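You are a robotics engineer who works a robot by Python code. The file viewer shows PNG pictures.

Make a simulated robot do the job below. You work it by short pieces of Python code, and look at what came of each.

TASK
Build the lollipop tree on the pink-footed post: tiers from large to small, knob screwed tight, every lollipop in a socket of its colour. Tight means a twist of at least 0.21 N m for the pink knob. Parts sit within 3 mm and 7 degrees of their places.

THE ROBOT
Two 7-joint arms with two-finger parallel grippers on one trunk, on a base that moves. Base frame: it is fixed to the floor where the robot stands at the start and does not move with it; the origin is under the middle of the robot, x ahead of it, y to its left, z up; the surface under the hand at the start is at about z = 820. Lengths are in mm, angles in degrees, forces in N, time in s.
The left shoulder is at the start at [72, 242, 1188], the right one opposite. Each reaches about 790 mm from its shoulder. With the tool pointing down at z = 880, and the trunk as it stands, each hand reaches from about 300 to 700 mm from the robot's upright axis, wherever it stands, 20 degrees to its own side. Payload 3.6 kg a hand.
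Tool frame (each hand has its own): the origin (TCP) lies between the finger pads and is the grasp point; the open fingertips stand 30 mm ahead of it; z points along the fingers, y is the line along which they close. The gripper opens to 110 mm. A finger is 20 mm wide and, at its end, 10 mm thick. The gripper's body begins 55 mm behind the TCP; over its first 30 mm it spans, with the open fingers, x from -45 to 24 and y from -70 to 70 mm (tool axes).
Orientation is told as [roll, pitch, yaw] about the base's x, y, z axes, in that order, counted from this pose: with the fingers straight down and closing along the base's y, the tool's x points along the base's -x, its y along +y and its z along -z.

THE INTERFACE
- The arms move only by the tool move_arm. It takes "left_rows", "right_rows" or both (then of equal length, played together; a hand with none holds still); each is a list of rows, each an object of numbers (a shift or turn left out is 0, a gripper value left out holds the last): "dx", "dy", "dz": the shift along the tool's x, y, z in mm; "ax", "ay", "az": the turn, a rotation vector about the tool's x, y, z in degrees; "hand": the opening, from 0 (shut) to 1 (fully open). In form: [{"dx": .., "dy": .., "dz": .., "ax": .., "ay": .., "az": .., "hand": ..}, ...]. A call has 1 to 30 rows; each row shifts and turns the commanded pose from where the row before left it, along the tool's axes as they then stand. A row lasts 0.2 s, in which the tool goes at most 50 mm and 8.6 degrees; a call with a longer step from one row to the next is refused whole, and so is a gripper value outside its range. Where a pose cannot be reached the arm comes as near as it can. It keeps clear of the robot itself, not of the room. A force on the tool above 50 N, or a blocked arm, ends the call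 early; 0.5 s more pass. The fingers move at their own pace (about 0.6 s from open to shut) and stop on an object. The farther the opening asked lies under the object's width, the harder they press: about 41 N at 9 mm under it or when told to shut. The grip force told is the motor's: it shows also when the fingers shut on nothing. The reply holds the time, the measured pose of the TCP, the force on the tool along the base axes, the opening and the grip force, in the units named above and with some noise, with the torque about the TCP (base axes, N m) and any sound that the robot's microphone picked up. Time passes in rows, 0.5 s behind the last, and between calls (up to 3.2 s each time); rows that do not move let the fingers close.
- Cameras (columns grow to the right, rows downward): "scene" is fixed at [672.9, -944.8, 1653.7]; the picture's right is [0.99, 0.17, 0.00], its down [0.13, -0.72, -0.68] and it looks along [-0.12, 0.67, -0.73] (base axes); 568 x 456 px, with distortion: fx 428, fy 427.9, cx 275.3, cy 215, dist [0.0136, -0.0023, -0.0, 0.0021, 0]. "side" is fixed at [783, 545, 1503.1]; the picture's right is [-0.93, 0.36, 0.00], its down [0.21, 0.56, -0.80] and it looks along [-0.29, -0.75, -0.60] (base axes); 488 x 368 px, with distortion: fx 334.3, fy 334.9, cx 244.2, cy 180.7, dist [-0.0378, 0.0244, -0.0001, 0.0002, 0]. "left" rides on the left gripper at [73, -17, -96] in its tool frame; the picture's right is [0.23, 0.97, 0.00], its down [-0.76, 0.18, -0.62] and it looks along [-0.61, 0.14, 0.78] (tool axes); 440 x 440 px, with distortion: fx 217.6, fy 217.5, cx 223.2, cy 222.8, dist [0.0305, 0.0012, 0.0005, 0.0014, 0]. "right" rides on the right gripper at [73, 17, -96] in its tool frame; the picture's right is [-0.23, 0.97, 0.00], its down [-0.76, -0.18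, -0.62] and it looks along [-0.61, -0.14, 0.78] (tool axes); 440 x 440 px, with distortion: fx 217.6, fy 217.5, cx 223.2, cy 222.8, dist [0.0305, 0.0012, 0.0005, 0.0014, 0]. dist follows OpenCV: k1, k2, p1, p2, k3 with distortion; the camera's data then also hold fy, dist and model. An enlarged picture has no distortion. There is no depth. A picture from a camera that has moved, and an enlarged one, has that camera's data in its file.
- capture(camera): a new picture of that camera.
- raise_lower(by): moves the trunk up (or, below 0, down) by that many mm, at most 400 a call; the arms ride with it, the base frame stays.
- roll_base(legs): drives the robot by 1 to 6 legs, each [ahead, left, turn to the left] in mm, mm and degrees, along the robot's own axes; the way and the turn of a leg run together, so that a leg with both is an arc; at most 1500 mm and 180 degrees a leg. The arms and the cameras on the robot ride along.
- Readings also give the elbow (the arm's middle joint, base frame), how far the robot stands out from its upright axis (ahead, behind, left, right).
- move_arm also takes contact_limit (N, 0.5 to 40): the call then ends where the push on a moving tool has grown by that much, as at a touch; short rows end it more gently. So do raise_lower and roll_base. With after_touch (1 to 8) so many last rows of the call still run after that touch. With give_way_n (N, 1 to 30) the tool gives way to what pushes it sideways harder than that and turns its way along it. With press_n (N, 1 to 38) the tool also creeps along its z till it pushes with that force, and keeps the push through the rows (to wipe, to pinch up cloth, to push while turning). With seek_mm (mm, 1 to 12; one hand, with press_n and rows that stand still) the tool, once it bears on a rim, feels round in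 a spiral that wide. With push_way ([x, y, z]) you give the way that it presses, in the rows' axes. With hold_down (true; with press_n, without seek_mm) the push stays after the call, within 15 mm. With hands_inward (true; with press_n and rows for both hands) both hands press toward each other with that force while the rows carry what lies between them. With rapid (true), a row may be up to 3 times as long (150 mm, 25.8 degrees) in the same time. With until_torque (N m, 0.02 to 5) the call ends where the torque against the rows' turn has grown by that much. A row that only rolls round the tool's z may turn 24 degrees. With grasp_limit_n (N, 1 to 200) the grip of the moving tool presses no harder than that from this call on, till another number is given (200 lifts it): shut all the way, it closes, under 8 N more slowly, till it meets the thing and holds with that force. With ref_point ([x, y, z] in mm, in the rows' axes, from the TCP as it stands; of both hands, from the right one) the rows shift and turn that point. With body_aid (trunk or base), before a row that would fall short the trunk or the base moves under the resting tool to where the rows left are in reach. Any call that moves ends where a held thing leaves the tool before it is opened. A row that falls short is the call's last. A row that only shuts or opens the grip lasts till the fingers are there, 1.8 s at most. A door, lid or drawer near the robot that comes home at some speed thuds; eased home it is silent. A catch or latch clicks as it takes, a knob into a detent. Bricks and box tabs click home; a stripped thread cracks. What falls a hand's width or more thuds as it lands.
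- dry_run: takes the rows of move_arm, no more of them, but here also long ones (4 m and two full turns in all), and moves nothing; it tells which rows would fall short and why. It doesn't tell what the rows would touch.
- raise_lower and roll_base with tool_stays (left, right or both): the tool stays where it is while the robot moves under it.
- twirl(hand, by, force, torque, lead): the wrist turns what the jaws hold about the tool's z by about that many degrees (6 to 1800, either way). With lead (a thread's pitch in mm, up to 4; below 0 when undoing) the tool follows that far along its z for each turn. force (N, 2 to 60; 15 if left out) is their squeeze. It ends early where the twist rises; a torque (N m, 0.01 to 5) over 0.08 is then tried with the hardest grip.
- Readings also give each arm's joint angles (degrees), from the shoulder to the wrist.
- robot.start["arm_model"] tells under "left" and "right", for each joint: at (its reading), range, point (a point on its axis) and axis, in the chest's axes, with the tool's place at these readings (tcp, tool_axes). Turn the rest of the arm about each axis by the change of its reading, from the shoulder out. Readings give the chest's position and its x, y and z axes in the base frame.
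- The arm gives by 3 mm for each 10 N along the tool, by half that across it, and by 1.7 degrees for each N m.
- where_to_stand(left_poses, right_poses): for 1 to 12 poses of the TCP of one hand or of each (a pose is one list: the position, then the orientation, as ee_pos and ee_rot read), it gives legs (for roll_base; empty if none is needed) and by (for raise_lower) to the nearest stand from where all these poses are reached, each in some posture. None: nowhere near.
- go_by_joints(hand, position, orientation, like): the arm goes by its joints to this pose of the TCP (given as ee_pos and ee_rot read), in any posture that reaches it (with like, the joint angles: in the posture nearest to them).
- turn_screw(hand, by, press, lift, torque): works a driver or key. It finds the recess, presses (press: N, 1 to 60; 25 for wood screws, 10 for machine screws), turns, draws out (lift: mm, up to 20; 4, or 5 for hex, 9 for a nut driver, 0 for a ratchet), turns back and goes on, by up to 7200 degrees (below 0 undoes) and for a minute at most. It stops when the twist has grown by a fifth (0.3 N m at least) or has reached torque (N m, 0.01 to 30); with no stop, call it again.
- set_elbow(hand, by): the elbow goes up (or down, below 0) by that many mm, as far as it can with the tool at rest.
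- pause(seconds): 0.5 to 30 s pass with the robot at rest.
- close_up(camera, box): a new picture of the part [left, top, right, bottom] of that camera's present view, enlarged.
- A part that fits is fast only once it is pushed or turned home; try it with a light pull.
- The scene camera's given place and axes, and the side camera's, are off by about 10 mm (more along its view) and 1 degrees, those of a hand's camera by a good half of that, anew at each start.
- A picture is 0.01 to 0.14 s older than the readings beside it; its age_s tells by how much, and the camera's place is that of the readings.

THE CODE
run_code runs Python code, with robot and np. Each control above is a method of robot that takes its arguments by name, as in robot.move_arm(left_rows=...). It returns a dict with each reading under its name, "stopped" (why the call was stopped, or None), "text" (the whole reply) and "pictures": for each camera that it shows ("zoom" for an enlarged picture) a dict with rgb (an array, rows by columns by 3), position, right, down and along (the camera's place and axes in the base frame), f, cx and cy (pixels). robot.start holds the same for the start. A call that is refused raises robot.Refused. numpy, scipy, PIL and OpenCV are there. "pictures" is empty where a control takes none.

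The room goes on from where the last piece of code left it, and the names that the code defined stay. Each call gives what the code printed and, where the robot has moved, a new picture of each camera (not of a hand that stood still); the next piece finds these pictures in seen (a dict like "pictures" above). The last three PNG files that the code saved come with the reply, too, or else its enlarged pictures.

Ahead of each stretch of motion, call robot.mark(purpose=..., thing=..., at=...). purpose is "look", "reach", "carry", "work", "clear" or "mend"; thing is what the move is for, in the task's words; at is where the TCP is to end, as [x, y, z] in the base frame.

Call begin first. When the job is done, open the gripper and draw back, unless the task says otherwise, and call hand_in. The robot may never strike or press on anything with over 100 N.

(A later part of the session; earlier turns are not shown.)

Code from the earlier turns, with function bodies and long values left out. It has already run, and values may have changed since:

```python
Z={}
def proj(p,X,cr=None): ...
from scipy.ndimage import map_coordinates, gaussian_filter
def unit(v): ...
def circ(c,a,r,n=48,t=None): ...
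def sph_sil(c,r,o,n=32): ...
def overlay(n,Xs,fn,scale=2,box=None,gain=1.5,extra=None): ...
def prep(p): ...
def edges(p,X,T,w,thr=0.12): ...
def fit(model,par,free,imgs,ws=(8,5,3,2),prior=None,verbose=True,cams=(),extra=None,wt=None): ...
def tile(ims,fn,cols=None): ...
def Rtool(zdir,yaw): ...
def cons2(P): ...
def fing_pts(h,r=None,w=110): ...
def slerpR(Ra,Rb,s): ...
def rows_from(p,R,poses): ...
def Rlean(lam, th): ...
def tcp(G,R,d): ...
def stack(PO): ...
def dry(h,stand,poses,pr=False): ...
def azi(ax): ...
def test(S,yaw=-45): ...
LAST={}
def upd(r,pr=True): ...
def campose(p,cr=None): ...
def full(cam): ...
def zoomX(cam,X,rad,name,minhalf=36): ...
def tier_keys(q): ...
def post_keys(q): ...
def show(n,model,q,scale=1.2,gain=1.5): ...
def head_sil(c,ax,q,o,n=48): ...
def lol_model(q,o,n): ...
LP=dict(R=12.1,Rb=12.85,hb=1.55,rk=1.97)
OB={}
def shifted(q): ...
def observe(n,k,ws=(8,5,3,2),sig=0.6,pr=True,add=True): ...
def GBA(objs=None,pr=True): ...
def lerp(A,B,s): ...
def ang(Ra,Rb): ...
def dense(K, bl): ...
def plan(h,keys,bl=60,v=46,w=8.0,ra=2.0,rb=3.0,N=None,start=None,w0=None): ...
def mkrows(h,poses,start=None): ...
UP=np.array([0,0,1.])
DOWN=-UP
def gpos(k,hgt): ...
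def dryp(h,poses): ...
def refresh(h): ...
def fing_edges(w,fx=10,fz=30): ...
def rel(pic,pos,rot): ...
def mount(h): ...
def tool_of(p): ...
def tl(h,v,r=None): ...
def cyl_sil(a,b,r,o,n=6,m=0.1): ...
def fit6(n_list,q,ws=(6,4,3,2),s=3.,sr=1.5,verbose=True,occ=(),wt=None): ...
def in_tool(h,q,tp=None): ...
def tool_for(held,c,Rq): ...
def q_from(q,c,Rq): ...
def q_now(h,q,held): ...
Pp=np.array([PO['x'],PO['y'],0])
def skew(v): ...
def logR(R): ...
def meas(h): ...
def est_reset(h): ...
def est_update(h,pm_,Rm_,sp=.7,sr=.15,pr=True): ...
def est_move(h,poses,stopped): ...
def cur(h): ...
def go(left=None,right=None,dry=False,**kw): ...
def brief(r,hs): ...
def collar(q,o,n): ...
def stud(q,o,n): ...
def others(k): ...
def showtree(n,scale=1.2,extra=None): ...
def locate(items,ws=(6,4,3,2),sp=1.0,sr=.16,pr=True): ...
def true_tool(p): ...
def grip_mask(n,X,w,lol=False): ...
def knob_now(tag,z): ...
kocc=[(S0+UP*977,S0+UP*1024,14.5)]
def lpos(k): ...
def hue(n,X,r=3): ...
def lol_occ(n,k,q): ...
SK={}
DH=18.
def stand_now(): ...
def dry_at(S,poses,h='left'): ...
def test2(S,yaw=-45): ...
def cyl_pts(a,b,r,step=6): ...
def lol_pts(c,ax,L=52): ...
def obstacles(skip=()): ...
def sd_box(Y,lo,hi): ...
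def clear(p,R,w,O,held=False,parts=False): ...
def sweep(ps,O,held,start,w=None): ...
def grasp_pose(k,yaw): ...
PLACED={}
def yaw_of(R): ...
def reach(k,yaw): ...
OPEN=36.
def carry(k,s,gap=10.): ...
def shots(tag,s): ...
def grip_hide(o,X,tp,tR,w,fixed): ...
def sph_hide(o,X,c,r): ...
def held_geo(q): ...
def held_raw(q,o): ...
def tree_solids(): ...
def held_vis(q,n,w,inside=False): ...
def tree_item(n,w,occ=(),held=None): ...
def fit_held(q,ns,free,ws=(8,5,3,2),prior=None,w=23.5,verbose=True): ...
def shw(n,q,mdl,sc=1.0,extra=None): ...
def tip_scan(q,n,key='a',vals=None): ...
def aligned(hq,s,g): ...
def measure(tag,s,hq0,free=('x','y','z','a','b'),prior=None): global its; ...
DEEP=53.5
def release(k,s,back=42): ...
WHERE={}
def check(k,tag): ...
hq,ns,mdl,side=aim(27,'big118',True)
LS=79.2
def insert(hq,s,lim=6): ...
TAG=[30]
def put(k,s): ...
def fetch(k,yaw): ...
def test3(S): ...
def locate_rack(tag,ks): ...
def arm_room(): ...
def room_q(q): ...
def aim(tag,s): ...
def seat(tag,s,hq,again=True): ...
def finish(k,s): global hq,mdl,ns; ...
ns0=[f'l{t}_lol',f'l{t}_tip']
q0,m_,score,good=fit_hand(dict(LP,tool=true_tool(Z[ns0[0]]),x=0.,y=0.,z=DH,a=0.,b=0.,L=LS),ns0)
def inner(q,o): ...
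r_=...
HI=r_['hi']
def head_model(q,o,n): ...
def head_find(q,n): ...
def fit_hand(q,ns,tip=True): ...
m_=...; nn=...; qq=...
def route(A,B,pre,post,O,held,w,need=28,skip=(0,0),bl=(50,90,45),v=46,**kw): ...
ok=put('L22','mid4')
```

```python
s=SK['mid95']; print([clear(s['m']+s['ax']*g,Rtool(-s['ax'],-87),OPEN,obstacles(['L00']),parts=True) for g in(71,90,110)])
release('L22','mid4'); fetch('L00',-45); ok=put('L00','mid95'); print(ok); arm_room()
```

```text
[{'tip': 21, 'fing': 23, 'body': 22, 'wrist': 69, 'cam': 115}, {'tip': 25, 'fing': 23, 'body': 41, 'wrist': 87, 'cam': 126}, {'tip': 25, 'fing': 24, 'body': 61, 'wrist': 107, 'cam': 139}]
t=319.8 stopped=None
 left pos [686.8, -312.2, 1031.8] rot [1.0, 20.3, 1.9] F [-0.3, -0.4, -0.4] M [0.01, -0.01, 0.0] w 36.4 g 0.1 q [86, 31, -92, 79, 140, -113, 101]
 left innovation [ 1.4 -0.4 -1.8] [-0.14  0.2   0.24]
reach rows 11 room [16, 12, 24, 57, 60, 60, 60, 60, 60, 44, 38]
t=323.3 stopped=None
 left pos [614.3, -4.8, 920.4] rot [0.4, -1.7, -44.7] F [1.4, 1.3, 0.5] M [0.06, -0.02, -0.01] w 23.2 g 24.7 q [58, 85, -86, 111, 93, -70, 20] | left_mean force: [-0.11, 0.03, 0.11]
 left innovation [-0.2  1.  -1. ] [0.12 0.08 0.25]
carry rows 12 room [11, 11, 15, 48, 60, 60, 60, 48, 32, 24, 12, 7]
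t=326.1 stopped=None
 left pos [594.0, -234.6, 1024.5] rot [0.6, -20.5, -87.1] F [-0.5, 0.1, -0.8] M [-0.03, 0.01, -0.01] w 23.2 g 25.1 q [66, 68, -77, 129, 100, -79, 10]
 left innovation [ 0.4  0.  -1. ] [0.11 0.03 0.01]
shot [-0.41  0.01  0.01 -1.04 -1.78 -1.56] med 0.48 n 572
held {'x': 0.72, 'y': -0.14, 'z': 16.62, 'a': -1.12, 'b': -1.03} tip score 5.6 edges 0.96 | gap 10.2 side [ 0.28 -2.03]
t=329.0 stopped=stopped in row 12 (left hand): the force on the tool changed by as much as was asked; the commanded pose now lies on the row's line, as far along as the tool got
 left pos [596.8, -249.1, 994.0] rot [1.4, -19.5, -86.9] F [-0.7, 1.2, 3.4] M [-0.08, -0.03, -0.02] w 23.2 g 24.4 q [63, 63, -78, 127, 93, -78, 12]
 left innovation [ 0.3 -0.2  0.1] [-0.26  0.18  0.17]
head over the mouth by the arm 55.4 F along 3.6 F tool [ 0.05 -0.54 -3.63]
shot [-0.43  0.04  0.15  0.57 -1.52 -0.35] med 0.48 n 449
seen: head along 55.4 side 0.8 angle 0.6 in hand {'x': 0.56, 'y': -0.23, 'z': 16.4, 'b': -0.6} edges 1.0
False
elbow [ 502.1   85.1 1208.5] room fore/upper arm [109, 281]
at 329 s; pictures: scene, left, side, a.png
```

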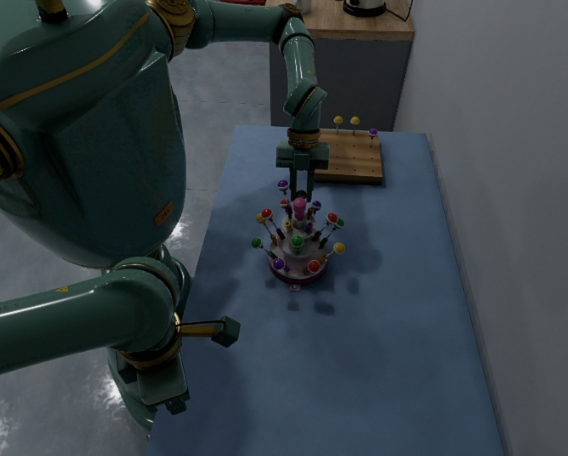

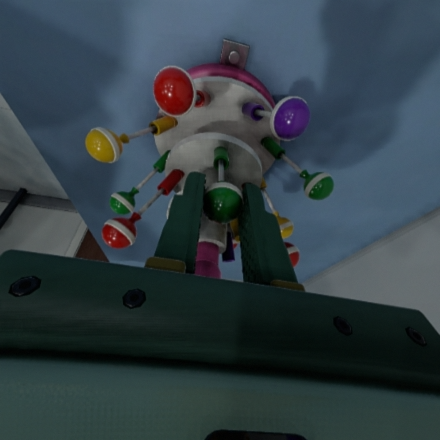

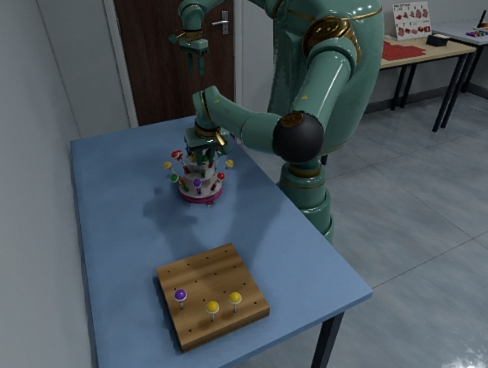

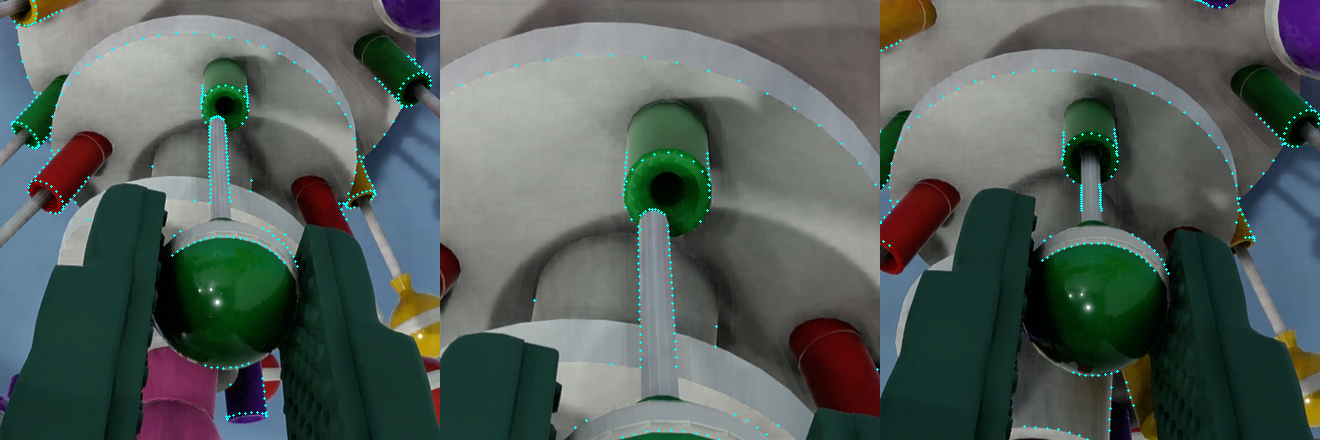

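```python
t=TAG[0]+1; s=SK['mid95']; ims=[]
for n in(f's{t}_lol',f'd{t}_lol'):
    o=campose(Z[n])[1]; X=np.vstack([sph_sil(s['m']+s['ax']*d,12.1,o,40)[0] for d in(53.5,)])
    X2=sph_sil(s['m']+s['ax']*55.4,12.1,o,40)[0]
    u,v=proj(Z[n],s['m']+s['ax']*53.5); b=(int(u-50),int(v-50),int(u+50),int(v+50))
    ims.append(overlay(n,X,None,5,b,2.5,extra=proj(Z[n],X2)))
tile(ims,'a.png')
```

```text
at 329 s; pictures: a.png
```

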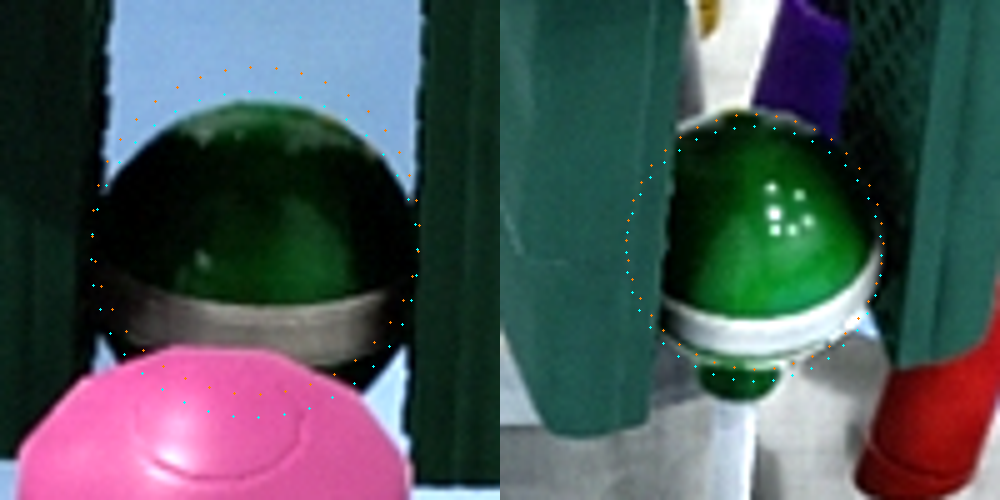

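```python
def finish(k,s):
    global hq,ns,mdl
    TAG[0]+=2; hq,ns,mdl,side=aim(TAG[0],s); ims=[shw(n,hq,mdl,1.0) for n in ns[:2]]
    ok=hq['sound'] and np.linalg.norm(side)<6 and abs(hq['a'])<2.3 and abs(hq['b'])<3.5 and abs(hq['z']-DH)<3 and abs(hq['y'])<.8
    if not ok: tile(ims,'a.png'); print('AIM DOUBTFUL'); return False
    insert(hq,s); al,sd,im=seat(TAG[0]+1,s,hq); tile(ims+[im],'a.png')
    return abs(al-DEEP)<1.5 and sd<2.2
release('L00','mid95'); fetch('L13',-115); ok=put('L13','small-130'); print(ok); arm_room()
```

```text
t=330.8 stopped=None
 left pos [594.0, -234.3, 1034.6] rot [1.5, -19.4, -86.9] F [0.2, -1.0, -1.0] M [0.03, 0.02, -0.02] w 36.1 g 0.0 q [67, 68, -76, 131, 101, -81, 13]
 left innovation [-0.2 -0.7  0.9] [-0.17  0.09  0.17]
reach rows 13 room [23, 27, 54, 60, 60, 60, 60, 60, 60, 40, 14, 9, 8]
t=334.8 stopped=None
 left pos [649.6, 162.9, 920.5] rot [1.8, -0.4, -114.9] F [-1.0, 0.1, -0.5] M [-0.01, 0.0, 0.01] w 23.4 g 24.3 q [51, 88, -80, 80, 114, -65, -93] | left_mean force: [0.16, -0.04, 0.21]
 left innovation [ 0.2 -0.1  0.1] [-0.12 -0.02  0.14]
carry rows 19 room [11, 11, 17, 37, 58, 60, 60, 60, 60, 60, 60, 60, 60, 38, 25, 18, 16, 13, 7]
t=339.0 stopped=None
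 left pos [557.1, -370.5, 1080.0] rot [0.0, 16.8, -129.9] F [-0.3, -0.3, -0.2] M [0.01, 0.01, -0.03] w 23.4 g 24.4 q [89, 20, -91, 117, 130, -134, 32]
 left innovation [-0.6 -2.2  1.5] [-0.1   0.11  0.15]
shot [-0.23  0.1   0.2  -1.48  0.15  0.15] med 0.48 n 1069
held {'x': -0.71, 'y': -0.03, 'z': 21.74, 'a': -1.13, 'b': -0.09} tip score 1.8 edges 0.9 | gap 7.0 side [-4.41  0.81]
AIM DOUBTFUL
False
elbow [ 604.8 -136.6 1268.6] room fore/upper arm [168, 218]
at 339 s; pictures: scene, left, side, a.png
```

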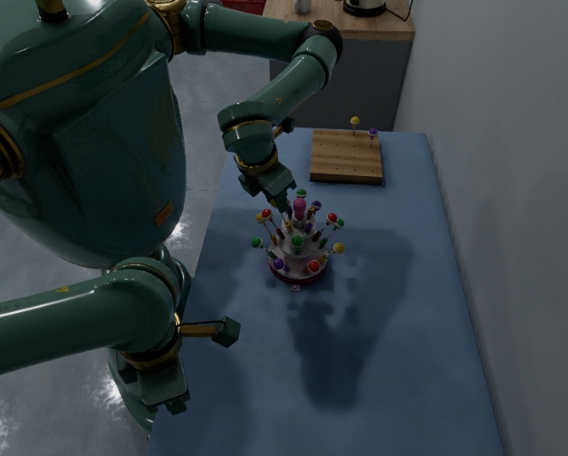

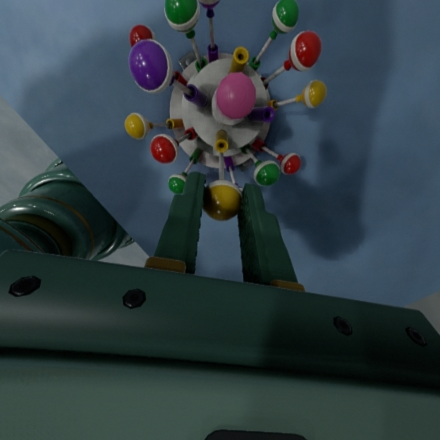

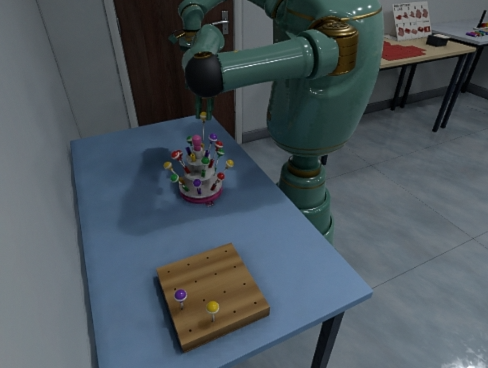

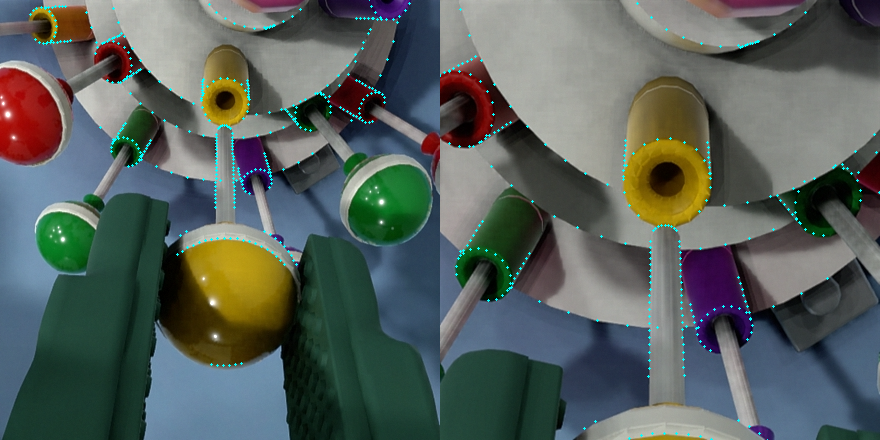

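```python
def head_find(q,n):
    o=campose(Z[n])[1]; g=prep(Z[n]); gm=np.sqrt(sum(np.gradient(c)[0]**2+np.gradient(c)[1]**2 for c in g)); gm=gaussian_filter(np.sqrt(gm),1.0)
    q=dict(q,x=0.,y=-.1,z=DH+.1,hi=HI,ri=11.9); X,Tt,v=head_model(q,o,n); v=v&~grip_hide(o,X,*q['tool'],23.5,False); X=X[v]; tR=q['tool'][1]; best=None
    for x in np.arange(-4,4.01,.2):
        uv=proj(Z[n],X+tR@[x,0,0]); s=map_coordinates(gm,[uv[:,1],uv[:,0]],order=1,mode='nearest').mean()
        if best is None or s>best[0]: best=(s,x)
    q.update(x=best[1])
    return fit(lambda qq,o,n:head_model(qq,o,n)[:2]+(v,),q,['x','y'],[n],ws=(3,2),prior={'y':(-.1,.3),'x':(0,2)},verbose=False)
t=TAG[0]; nn=[f'l{t}_lol',f'l{t}_tip']
qq,m_,score,good=fit_hand(dict(LP,tool=true_tool(Z[nn[0]]),x=0.,y=0.,z=DH,a=0.,b=0.,L=LS),nn); print({k:round(float(qq[k]),2) for k in'xyzab'},round(score,1),round(good,2))
q5,m5=fit_held(qq,[f'd{t}_lol',f's{t}_lol',nn[1]],['x','y','z','a','b'],ws=(4,3,2),prior={'y':(-.1,.3),'z':(18,2),'a':(qq['a'],1)})
tile([shw(nn[0],qq,m_,1.2),shw(nn[1],qq,m_,1.2),shw(f'd{t}_lol',qq,m5,1.4)],'a.png')
```

```text
{'x': 1.14, 'y': -0.57, 'z': 18.1, 'a': -1.51, 'b': 0.11} 1.6 0.9
{'x': -0.56, 'y': -0.1, 'z': 20.94, 'a': -1.02, 'b': -0.07} med|r| 0.27 n 190
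at 339 s; pictures: none, as the robot has not moved
```

View /workdir/runs/start0/a.png

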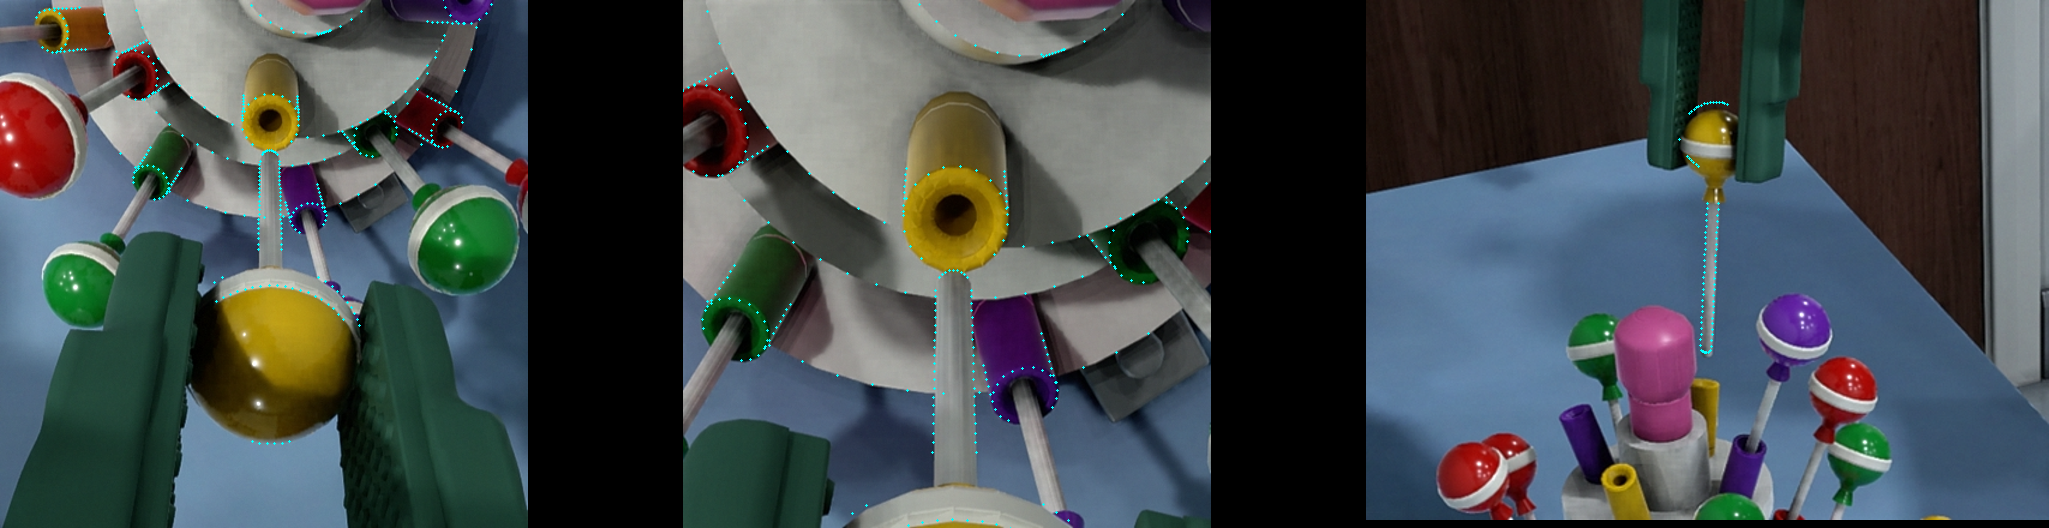

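```python
def head_find(q,n):
    o=campose(Z[n])[1]; g=prep(Z[n]); gm=np.sqrt(sum(np.gradient(c)[0]**2+np.gradient(c)[1]**2 for c in g)); gm=gaussian_filter(np.sqrt(gm),1.0)
    q=dict(q,x=0.,y=-.1,z=DH,hi=HI,ri=11.9); X,Tt,v=head_model(q,o,n); v=v&~grip_hide(o,X,*q['tool'],23.5,False); X=X[v]; tR=q['tool'][1]; best=None
    for x in np.arange(-4,4.01,.25):
        for z in np.arange(-3,4.01,.5):
            uv=proj(Z[n],X+tR@[x,0,z]); s=map_coordinates(gm,[uv[:,1],uv[:,0]],order=1,mode='nearest').mean()*(1-0.004*z*z)
            if best is None or s>best[0]: best=(s,x,z)
    q.update(x=best[1],z=DH+best[2])
    return fit(lambda qq,o,n:head_model(qq,o,n)[:2]+(v,),q,['x','y','z'],[n],ws=(3,2),prior={'y':(-.1,.3),'z':(DH,.8),'x':(0,2)},verbose=False)
hq=q5; s=SK['small-130']; c,ax=held_geo(hq); e=c-ax*hq['L']-s['m']; print('gap',e@s['ax'],'side',hq['tool'][1].T@(e-s['ax']*(e@s['ax'])))
insert(hq,'small-130'); TAG[0]+=2; al,sd,im=seat(TAG[0],'small-130',hq)
t=TAG[0]; n=f'd{t}_lol'; o=campose(Z[n])[1]
tile([im,overlay(n,sph_sil(s['m']+s['ax']*53.5,12.1,o,40)[0],None,1.3)],'a.png')
```

```text
gap 7.832037886560687 side [-4.11  0.76  0.02]
t=341.6 stopped=stopped in row 11 (left hand): the force on the tool changed by as much as was asked; the commanded pose now lies on the row's line, as far along as the tool got
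 left pos [566.2, -360.6, 1048.3] rot [0.1, 17.9, -129.8] F [1.4, -0.6, -0.4] M [-0.13, -0.08, -0.03] w 23.4 g 24.6 q [84, 21, -92, 117, 124, -136, 30]
 left innovation [ 0.4 -0.6 -0.1] [-0.29  0.06  0.06]
head over the mouth by the arm 54.1 F along -0.5 F tool [0.29 1.46 0.52]
shot [-0.25  0.13  0.08 -0.74  0.51 -1.29] med 0.49 n 874
seen: head along 53.9 side 1.2 angle 0.2 in hand {'x': -0.51, 'y': -0.07, 'z': 21.22, 'b': -0.18} edges 1.0
at 342 s; pictures: scene, left, side, a.png
```

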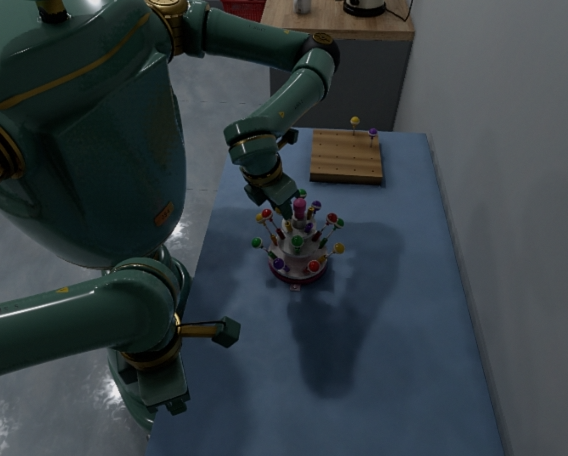

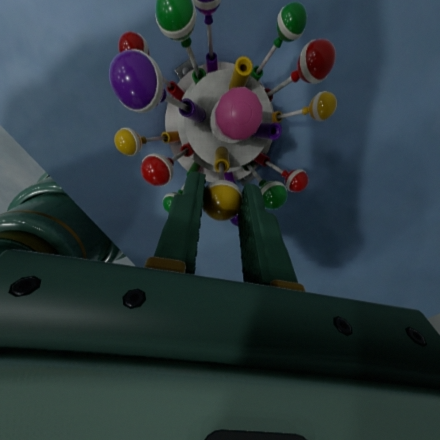

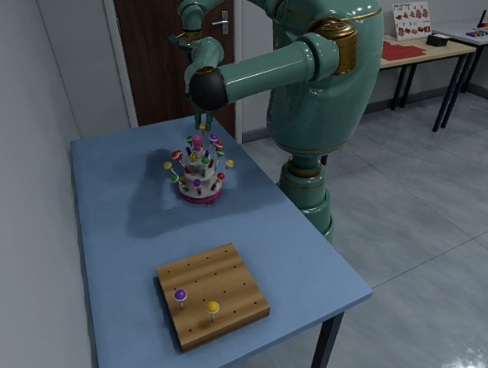

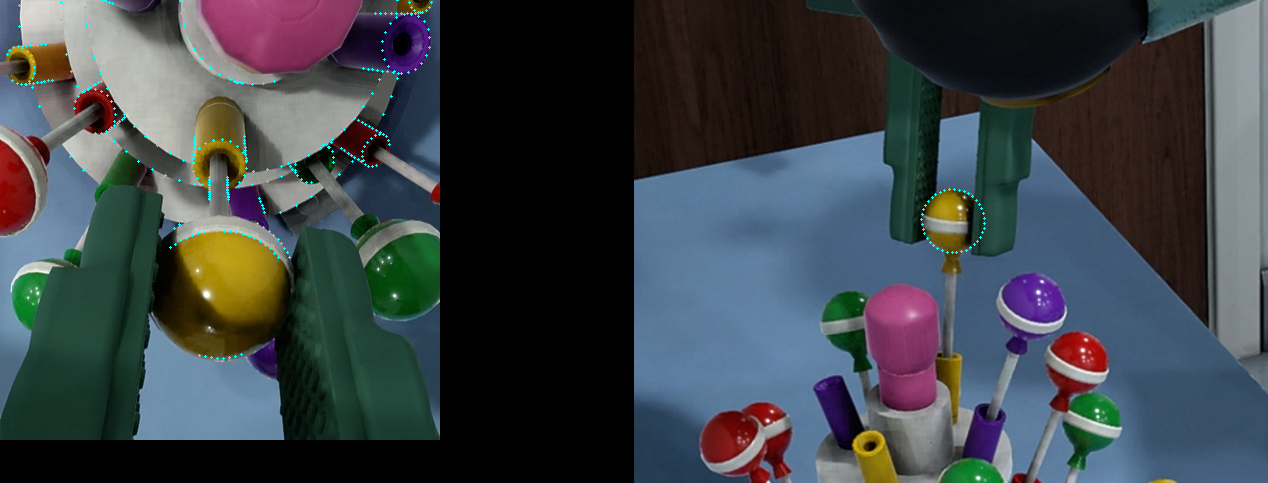

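```python
release('L13','small-130'); fetch('L32',-85); ok=put('L32','small-40'); print(ok); arm_room()
```

```text
t=343.2 stopped=None
 left pos [556.5, -370.2, 1087.8] rot [0.0, 18.2, -130.0] F [0.4, 0.8, 0.3] M [-0.01, -0.01, -0.01] w 36.4 g 0.0 q [92, 19, -92, 118, 132, -134, 32]
 left innovation [-1.4 -0.9  0.4] [-0.09 -0.02 -0.03]
reach rows 16 room [21, 20, 17, 26, 60, 60, 60, 60, 60, 60, 60, 60, 56, 39, 36, 34]
t=347.8 stopped=None
 left pos [755.8, 117.8, 922.5] rot [1.4, -1.3, -85.1] F [-0.4, 0.0, -0.6] M [-0.01, -0.02, 0.01] w 23.2 g 24.2 q [53, 67, -63, 58, 108, -84, -58] | left_mean force: [-0.1, -0.1, 0.06]
 left innovation [ 0.8 -0.2  1.5] [-0.1  -0.02 -0.05]
carry rows 17 room [13, 13, 19, 53, 60, 60, 60, 60, 60, 60, 60, 60, 40, 22, 23, 13, 7]
t=351.6 stopped=None
 left pos [652.2, -359.1, 1079.5] rot [-0.2, 17.0, -40.2] F [-0.3, 0.3, 0.3] M [-0.01, 0.02, 0.03] w 23.2 g 24.3 q [93, 22, -93, 86, 143, -124, 81]
 left innovation [0.8 0.8 0.6] [-0.14  0.23 -0.12]
shot [-0.11 -0.01  0.01  0.44 -0.42 -1.12] med 0.44 n 1050
held {'x': -0.12, 'y': -0.1, 'z': 18.61, 'a': -0.99, 'b': -1.32} tip score 2.6 edges 0.98 | gap 9.0 side [-0.52 -1.49]
t=354.5 stopped=stopped in row 12 (left hand): the force on the tool changed by as much as was asked; the commanded pose now lies on the row's line, as far along as the tool got
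 left pos [644.3, -355.9, 1045.5] rot [1.8, 18.1, -40.1] F [1.4, 0.8, 0.8] M [0.08, -0.11, -0.06] w 23.2 g 24.7 q [90, 22, -95, 86, 138, -122, 81]
 left innovation [ 1.  -0.6 -0.4] [ 0.26  0.01 -0.1 ]
head over the mouth by the arm 54.6 F along 0.9 F tool [-0.29  1.54 -0.89]
shot [-0.16  0.02  0.18 -1.15 -0.46 -1.38] med 0.49 n 910
seen: head along 55.4 side 1.9 angle 1.3 in hand {'x': -0.2, 'y': -0.24, 'z': 18.15, 'b': -0.54} edges 0.97
False
elbow [ 605.2 -124.  1265. ] room fore/upper arm [162, 221]
at 354 s; pictures: scene, left, side, a.png
```

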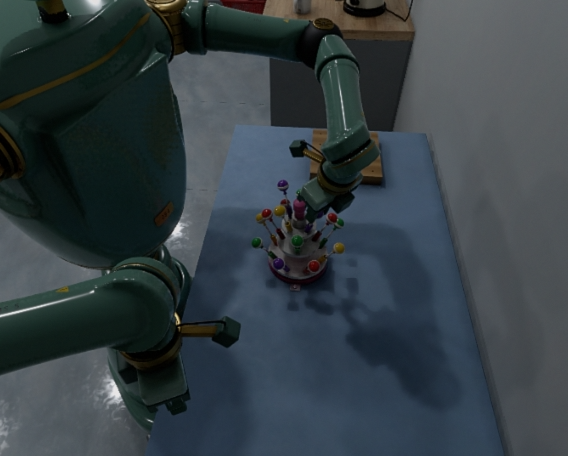

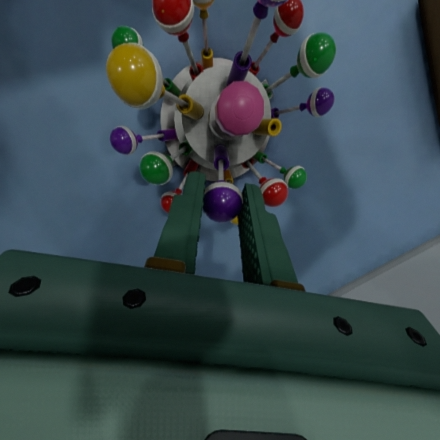

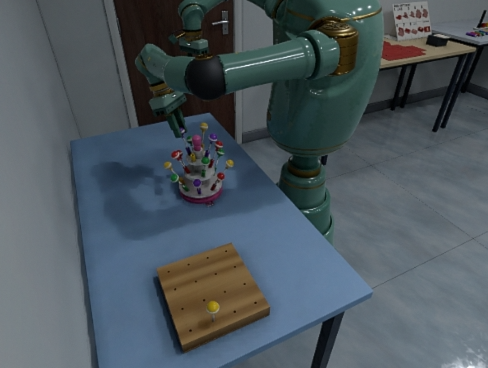

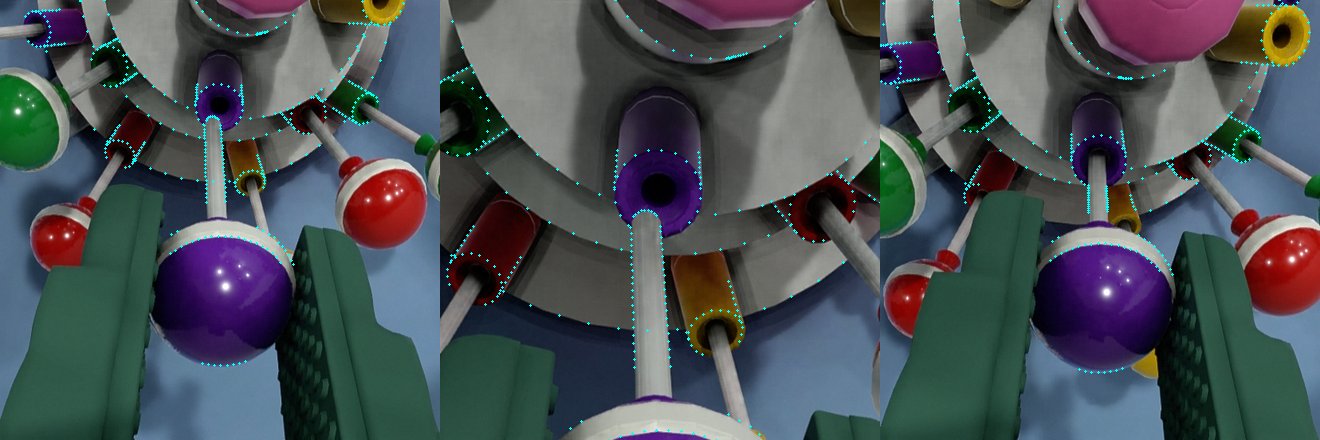

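```python
t=TAG[0]+1; s=SK['small-40']; ims=[]
for n in(f's{t}_lol',f'd{t}_lol'):
    o=campose(Z[n])[1]; X=sph_sil(s['m']+s['ax']*53.5,12.1,o,40)[0]; X2=sph_sil(s['m']+s['ax']*55.4,12.1,o,40)[0]
    u,v=proj(Z[n],s['m']+s['ax']*53.5); b=(int(u-50),int(v-50),int(u+50),int(v+50))
    ims.append(overlay(n,X,None,5,b,2.5,extra=proj(Z[n],X2)))
tile(ims,'a.png')
```

```text
at 354 s; pictures: a.png
```

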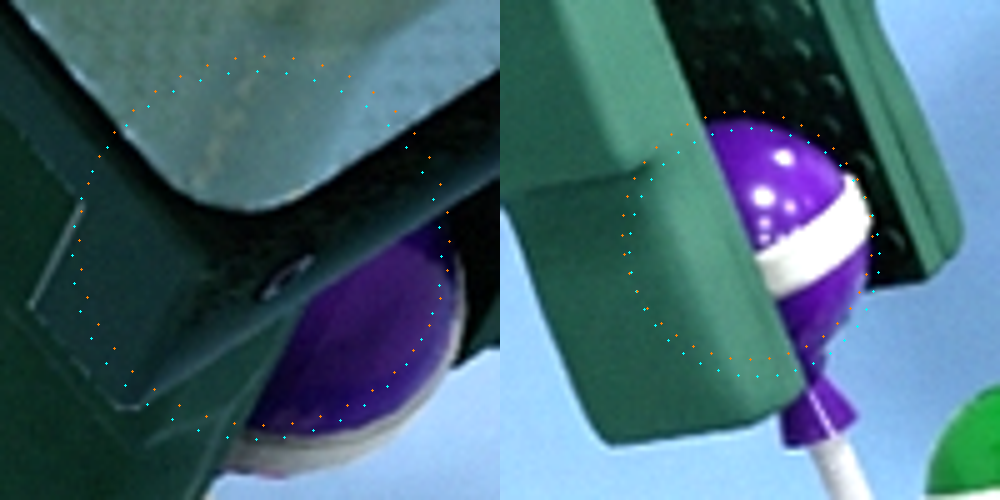

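```python
release('L32','small-40'); fetch('L23',-85); ok=put('L23','small50'); print(ok); arm_room()
```

```text
t=356.0 stopped=None
 left pos [653.1, -362.9, 1085.5] rot [1.6, 18.1, -40.1] F [-0.1, 0.4, 0.7] M [-0.01, -0.01, 0.03] w 36.3 g 0.0 q [95, 20, -96, 84, 145, -124, 82]
 left innovation [ 0.   0.1 -1.2] [ 0.13  0.08 -0.11]
reach rows 16 room [17, 11, 22, 49, 60, 60, 60, 60, 60, 60, 60, 60, 60, 60, 44, 37]
t=360.5 stopped=None
 left pos [699.2, 167.1, 922.0] rot [1.6, -1.0, -85.0] F [0.4, -0.2, 1.2] M [0.04, 0.03, 0.0] w 23.3 g 24.8 q [54, 80, -76, 67, 115, -73, -65] | left_mean force: [0.11, 0.0, 0.24]
 left innovation [-1.1 -0.6  0.9] [ 0.14 -0.17  0.05]
carry rows 16 room [11, 11, 16, 50, 60, 60, 60, 60, 60, 60, 60, 60, 37, 29, 13, 7]
t=364.2 stopped=None
 left pos [643.2, -267.1, 1079.5] rot [-0.1, -16.9, -130.0] F [-0.6, 0.4, 0.4] M [0.01, 0.02, 0.02] w 23.3 g 24.5 q [74, 51, -70, 109, 130, -110, -24]
 left innovation [-0.6  0.2  1.1] [ 0.14  0.01 -0.07]
shot [-0.27  0.03  0.11 -0.22 -1.57 -1.01] med 0.48 n 719
held {'x': 0.1, 'y': -0.35, 'z': 18.0, 'a': -0.32, 'b': 0.06} tip score 5.7 edges 0.98 | gap 9.8 side [-0.59 -1.37]
t=366.9 stopped=stopped in row 11 (left hand): the force on the tool changed by as much as was asked; the commanded pose now lies on the row's line, as far along as the tool got
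 left pos [636.8, -276.0, 1046.4] rot [-0.2, -16.7, -130.1] F [-0.1, 0.6, 1.2] M [0.01, 0.04, 0.0] w 23.3 g 24.6 q [70, 49, -70, 108, 124, -106, -26]
 left innovation [-0.5  0.3  0. ] [-0.03  0.08 -0.11]
head over the mouth by the arm 56.1 F along 1.3 F tool [ 0.04 -0.46 -1.26]
shot [-0.25 -0.01  0.08 -0.17 -0.81 -0.27] med 0.5 n 579
seen: head along 55.6 side 0.4 angle 0.2 in hand {'x': -0.07, 'y': -0.33, 'z': 18.2, 'b': 0.03} edges 1.0
False
elbow [ 550.4   24.8 1207.7] room fore/upper arm [166, 278]
at 367 s; pictures: scene, left, side, a.png
```

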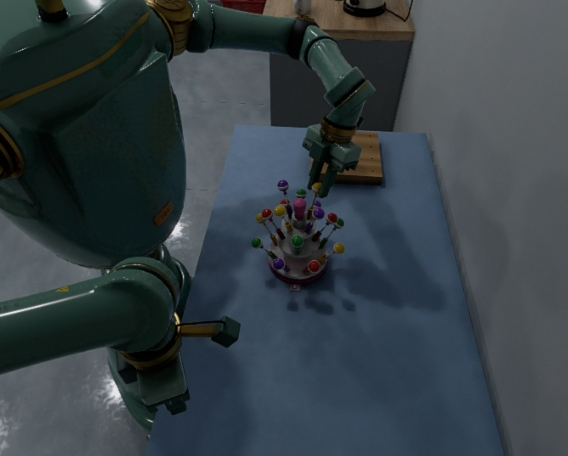

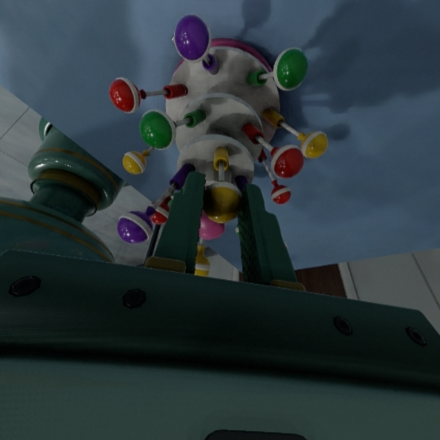

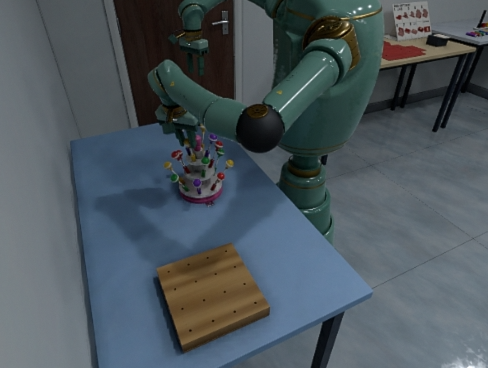

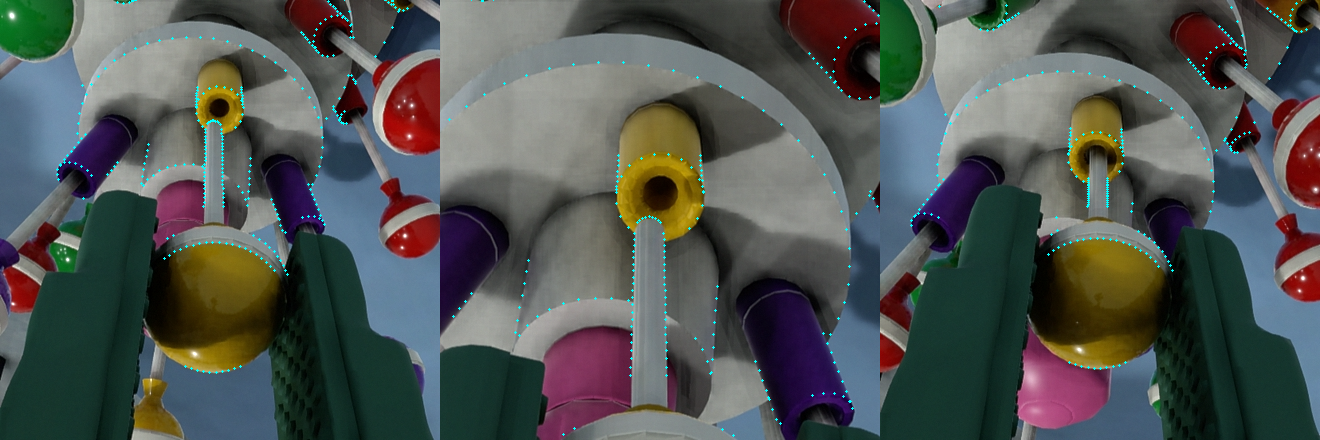

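```python
t=TAG[0]+1; s=SK['small50']; ims=[]
for n in(f's{t}_lol',f'd{t}_lol'):
    o=campose(Z[n])[1]; X=sph_sil(s['m']+s['ax']*53.5,12.1,o,40)[0]; X2=sph_sil(s['m']+s['ax']*55.6,12.1,o,40)[0]
    u,v=proj(Z[n],s['m']+s['ax']*53.5); b=(int(u-50),int(v-50),int(u+50),int(v+50))
    ims.append(overlay(n,X,None,5,b,2.5,extra=proj(Z[n],X2)))
tile(ims,'a.png')
```

```text
at 367 s; pictures: a.png
```

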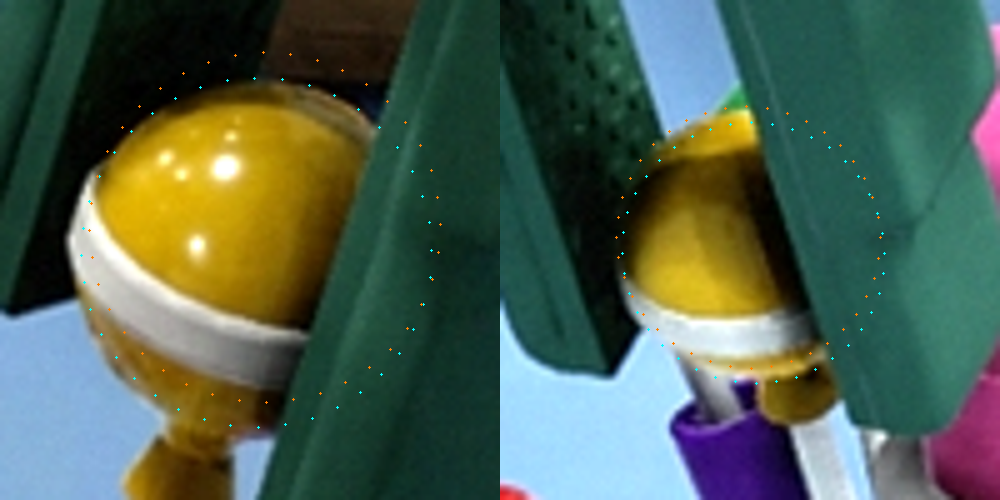

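```python
p,R=cur('left'); sx=s['ax']; pe=np.array([540,60,1120.])
ps=[(p,R,OPEN)]+plan('left',[(p+sx*65,R),(pe,Rtool(DOWN,-95),70)],bl=((22,60),),v=42,ra=3,rb=3,w0=OPEN)
c=sweep(ps,obstacles(),False,(p,R)); print(c.round())
if go(left=ps,dry=True):
    robot.mark(purpose='clear',thing='yellow lollipop',at=pe.tolist())
    r=go(left=ps); PLACED['L23']=(s['m']+sx*DEEP,sx); WHERE['L23']='small50'
    zoomX('scene',Pp+UP*945,135,'s_fin'); zoomX('side',Pp+UP*945,135,'d_fin')
    overlay('s_fin',None,'a.png',2,gain=1.6); overlay('d_fin',None,'b.png',2.3,gain=1.4)
```

```text
[27. 27. 32. 47. 60. 60. 60. 60. 60. 60. 60. 60. 60. 60.]
t=370.1 stopped=None
 left pos [541.7, 59.2, 1119.8] rot [0.3, 0.2, -95.1] F [0.2, 0.5, 0.1] M [0.03, 0.01, 0.05] w 70.4 g 0.0 q [76, 114, -73, 128, 128, -104, -33]
 left innovation [ 1.7 -0.7 -0.2] [ 0.16 -0.29 -0.09]
at 370 s; pictures: scene, left, side, a.png, b.png
```

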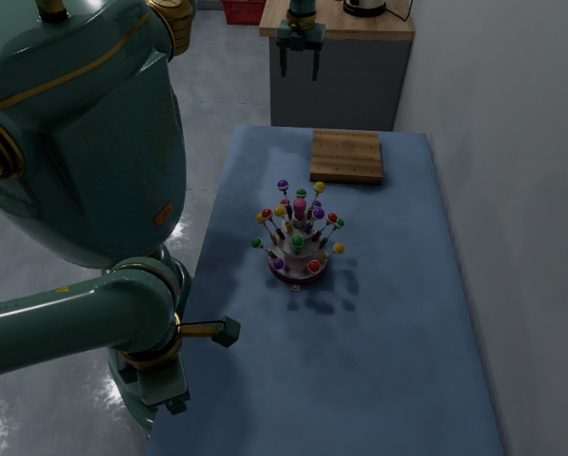

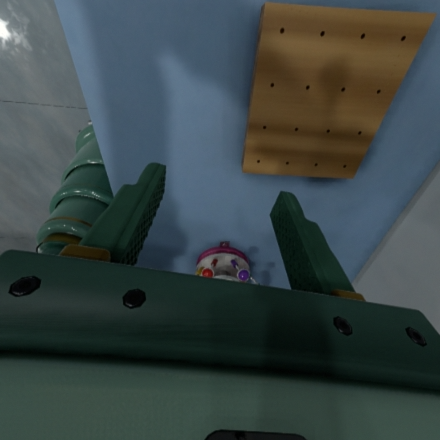

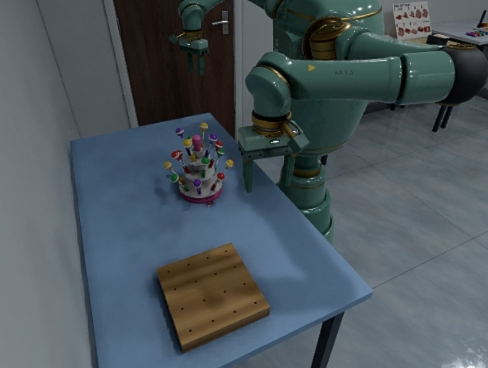

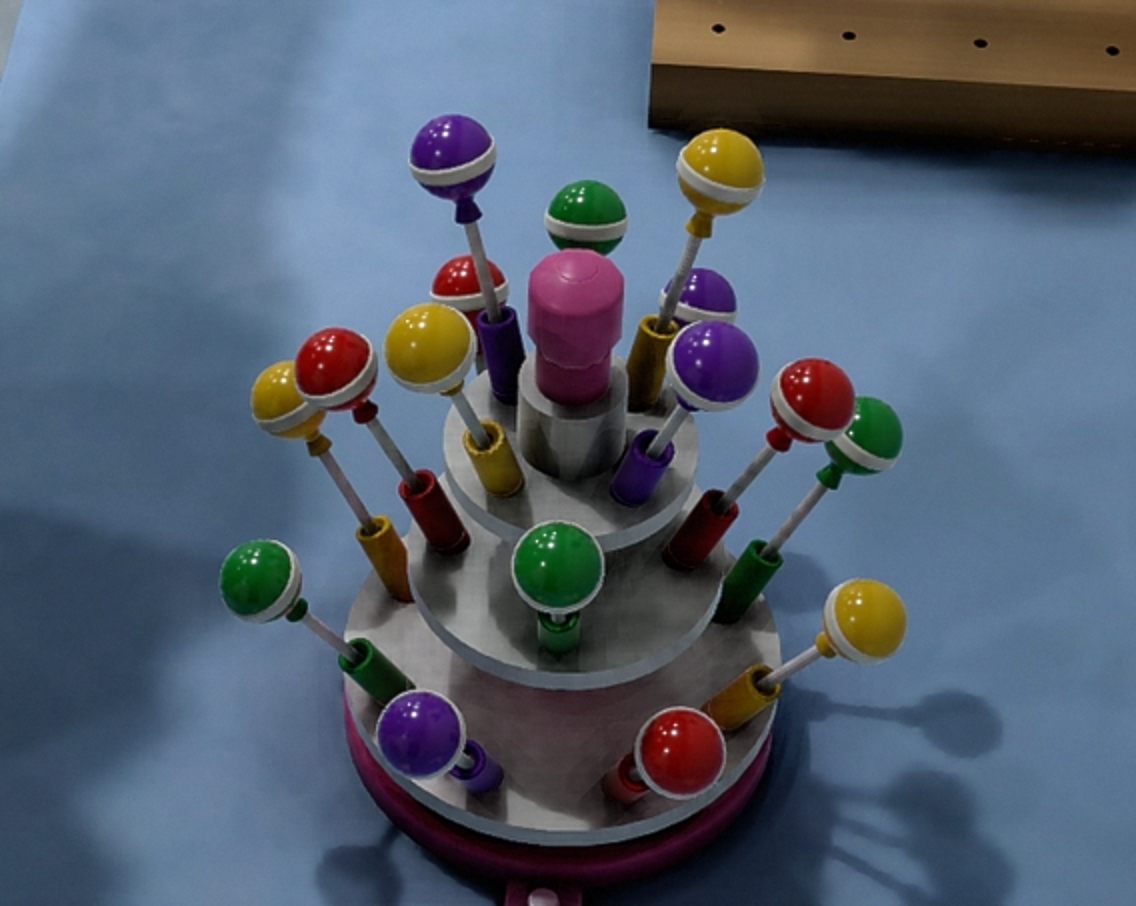

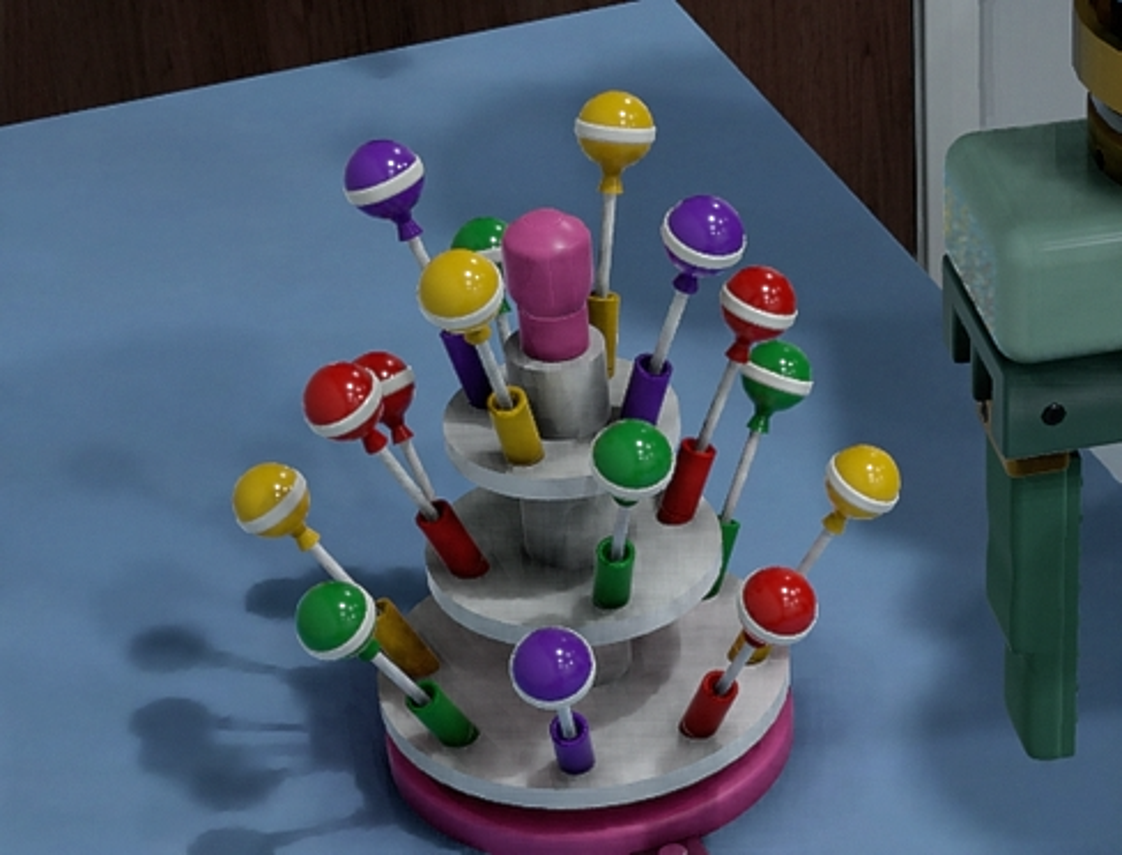

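```python
for k in WHERE: check(k,'F')
zoomX('scene',Pp+UP*910,105,'sF_tree'); zoomX('side',Pp+UP*910,105,'dF_tree')
for k in('big','mid','small'):
    print(k,end=' '); fit6(['sF_tree','dF_tree'],OB[k],ws=(3,2),s=1,sr=.5,occ=others(k)+kocc)
kc=knob_now('F',977.0)
print(LAST['left_gripper_width'],LAST['right_gripper_width'])
```

```text
check L20 big73 head along 53.6 side 3.8 angle 2.7 [32, 86]
check L10 big118 head along 53.4 side 3.5 angle 4.5 [32, 94]
check L12 big162 head along 53.9 side 3.4 angle 2.8 [89, 85]
check L03 big-153 head along 53.0 side 3.2 angle 2.6 [98, 99]
check L02 mid-175 head along 53.1 side 5.1 angle 4.6 [95, 104]
check L11 small140 head along 53.6 side 4.6 angle 3.9 [106, 104]
check L33 big28 head along 53.8 side 3.1 angle 2.5 [92, 100]
check L30 big-17 head along 53.1 side 3.3 angle 2.9 [98, 72]
check L21 big-62 head along 53.6 side 2.8 angle 1.4 [62, 64]
check L31 big-107 head along 53.6 side 3.3 angle 0.1 [62, 0]
check L01 mid-85 head along 53.6 side 5.2 angle 5.0 [72, 16]
check L22 mid4 head along 53.5 side 4.7 angle 4.5 [102, 102]
check L00 mid95 head along 53.3 side 5.5 angle 5.8 [44, 98]
check L13 small-130 head along 54.2 side 3.3 angle 2.3 [90, 98]
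check L32 small-40 head along 53.9 side 4.4 angle 10.4 [88, 57]
check L23 small50 head along 53.7 side 4.8 angle 5.9 [102, 102]
big {'x': 601.14, 'y': -318.67, 'z': 843.22, 'yaw': 95.16, 'rx': -0.06, 'ry': 0.04} med|r| 0.45 n 452
mid {'x': 600.94, 'y': -317.77, 'z': 893.22, 'yaw': -85.02, 'rx': 0.17, 'ry': 0.01} med|r| 0.31 n 289
small {'x': 601.02, 'y': -318.13, 'z': 943.02, 'yaw': -84.9, 'rx': 0.03, 'ry': -0.11} med|r| 0.31 n 411
{'x': 600.64, 'y': -318.1, 'z': 976.97} med|r| 0.25 n 86
sF_knob crop origin (213, 162) scale 3.5
dF_knob crop origin (175, 122) scale 3.5
70.4 44.6
at 370 s; pictures: a.png
```

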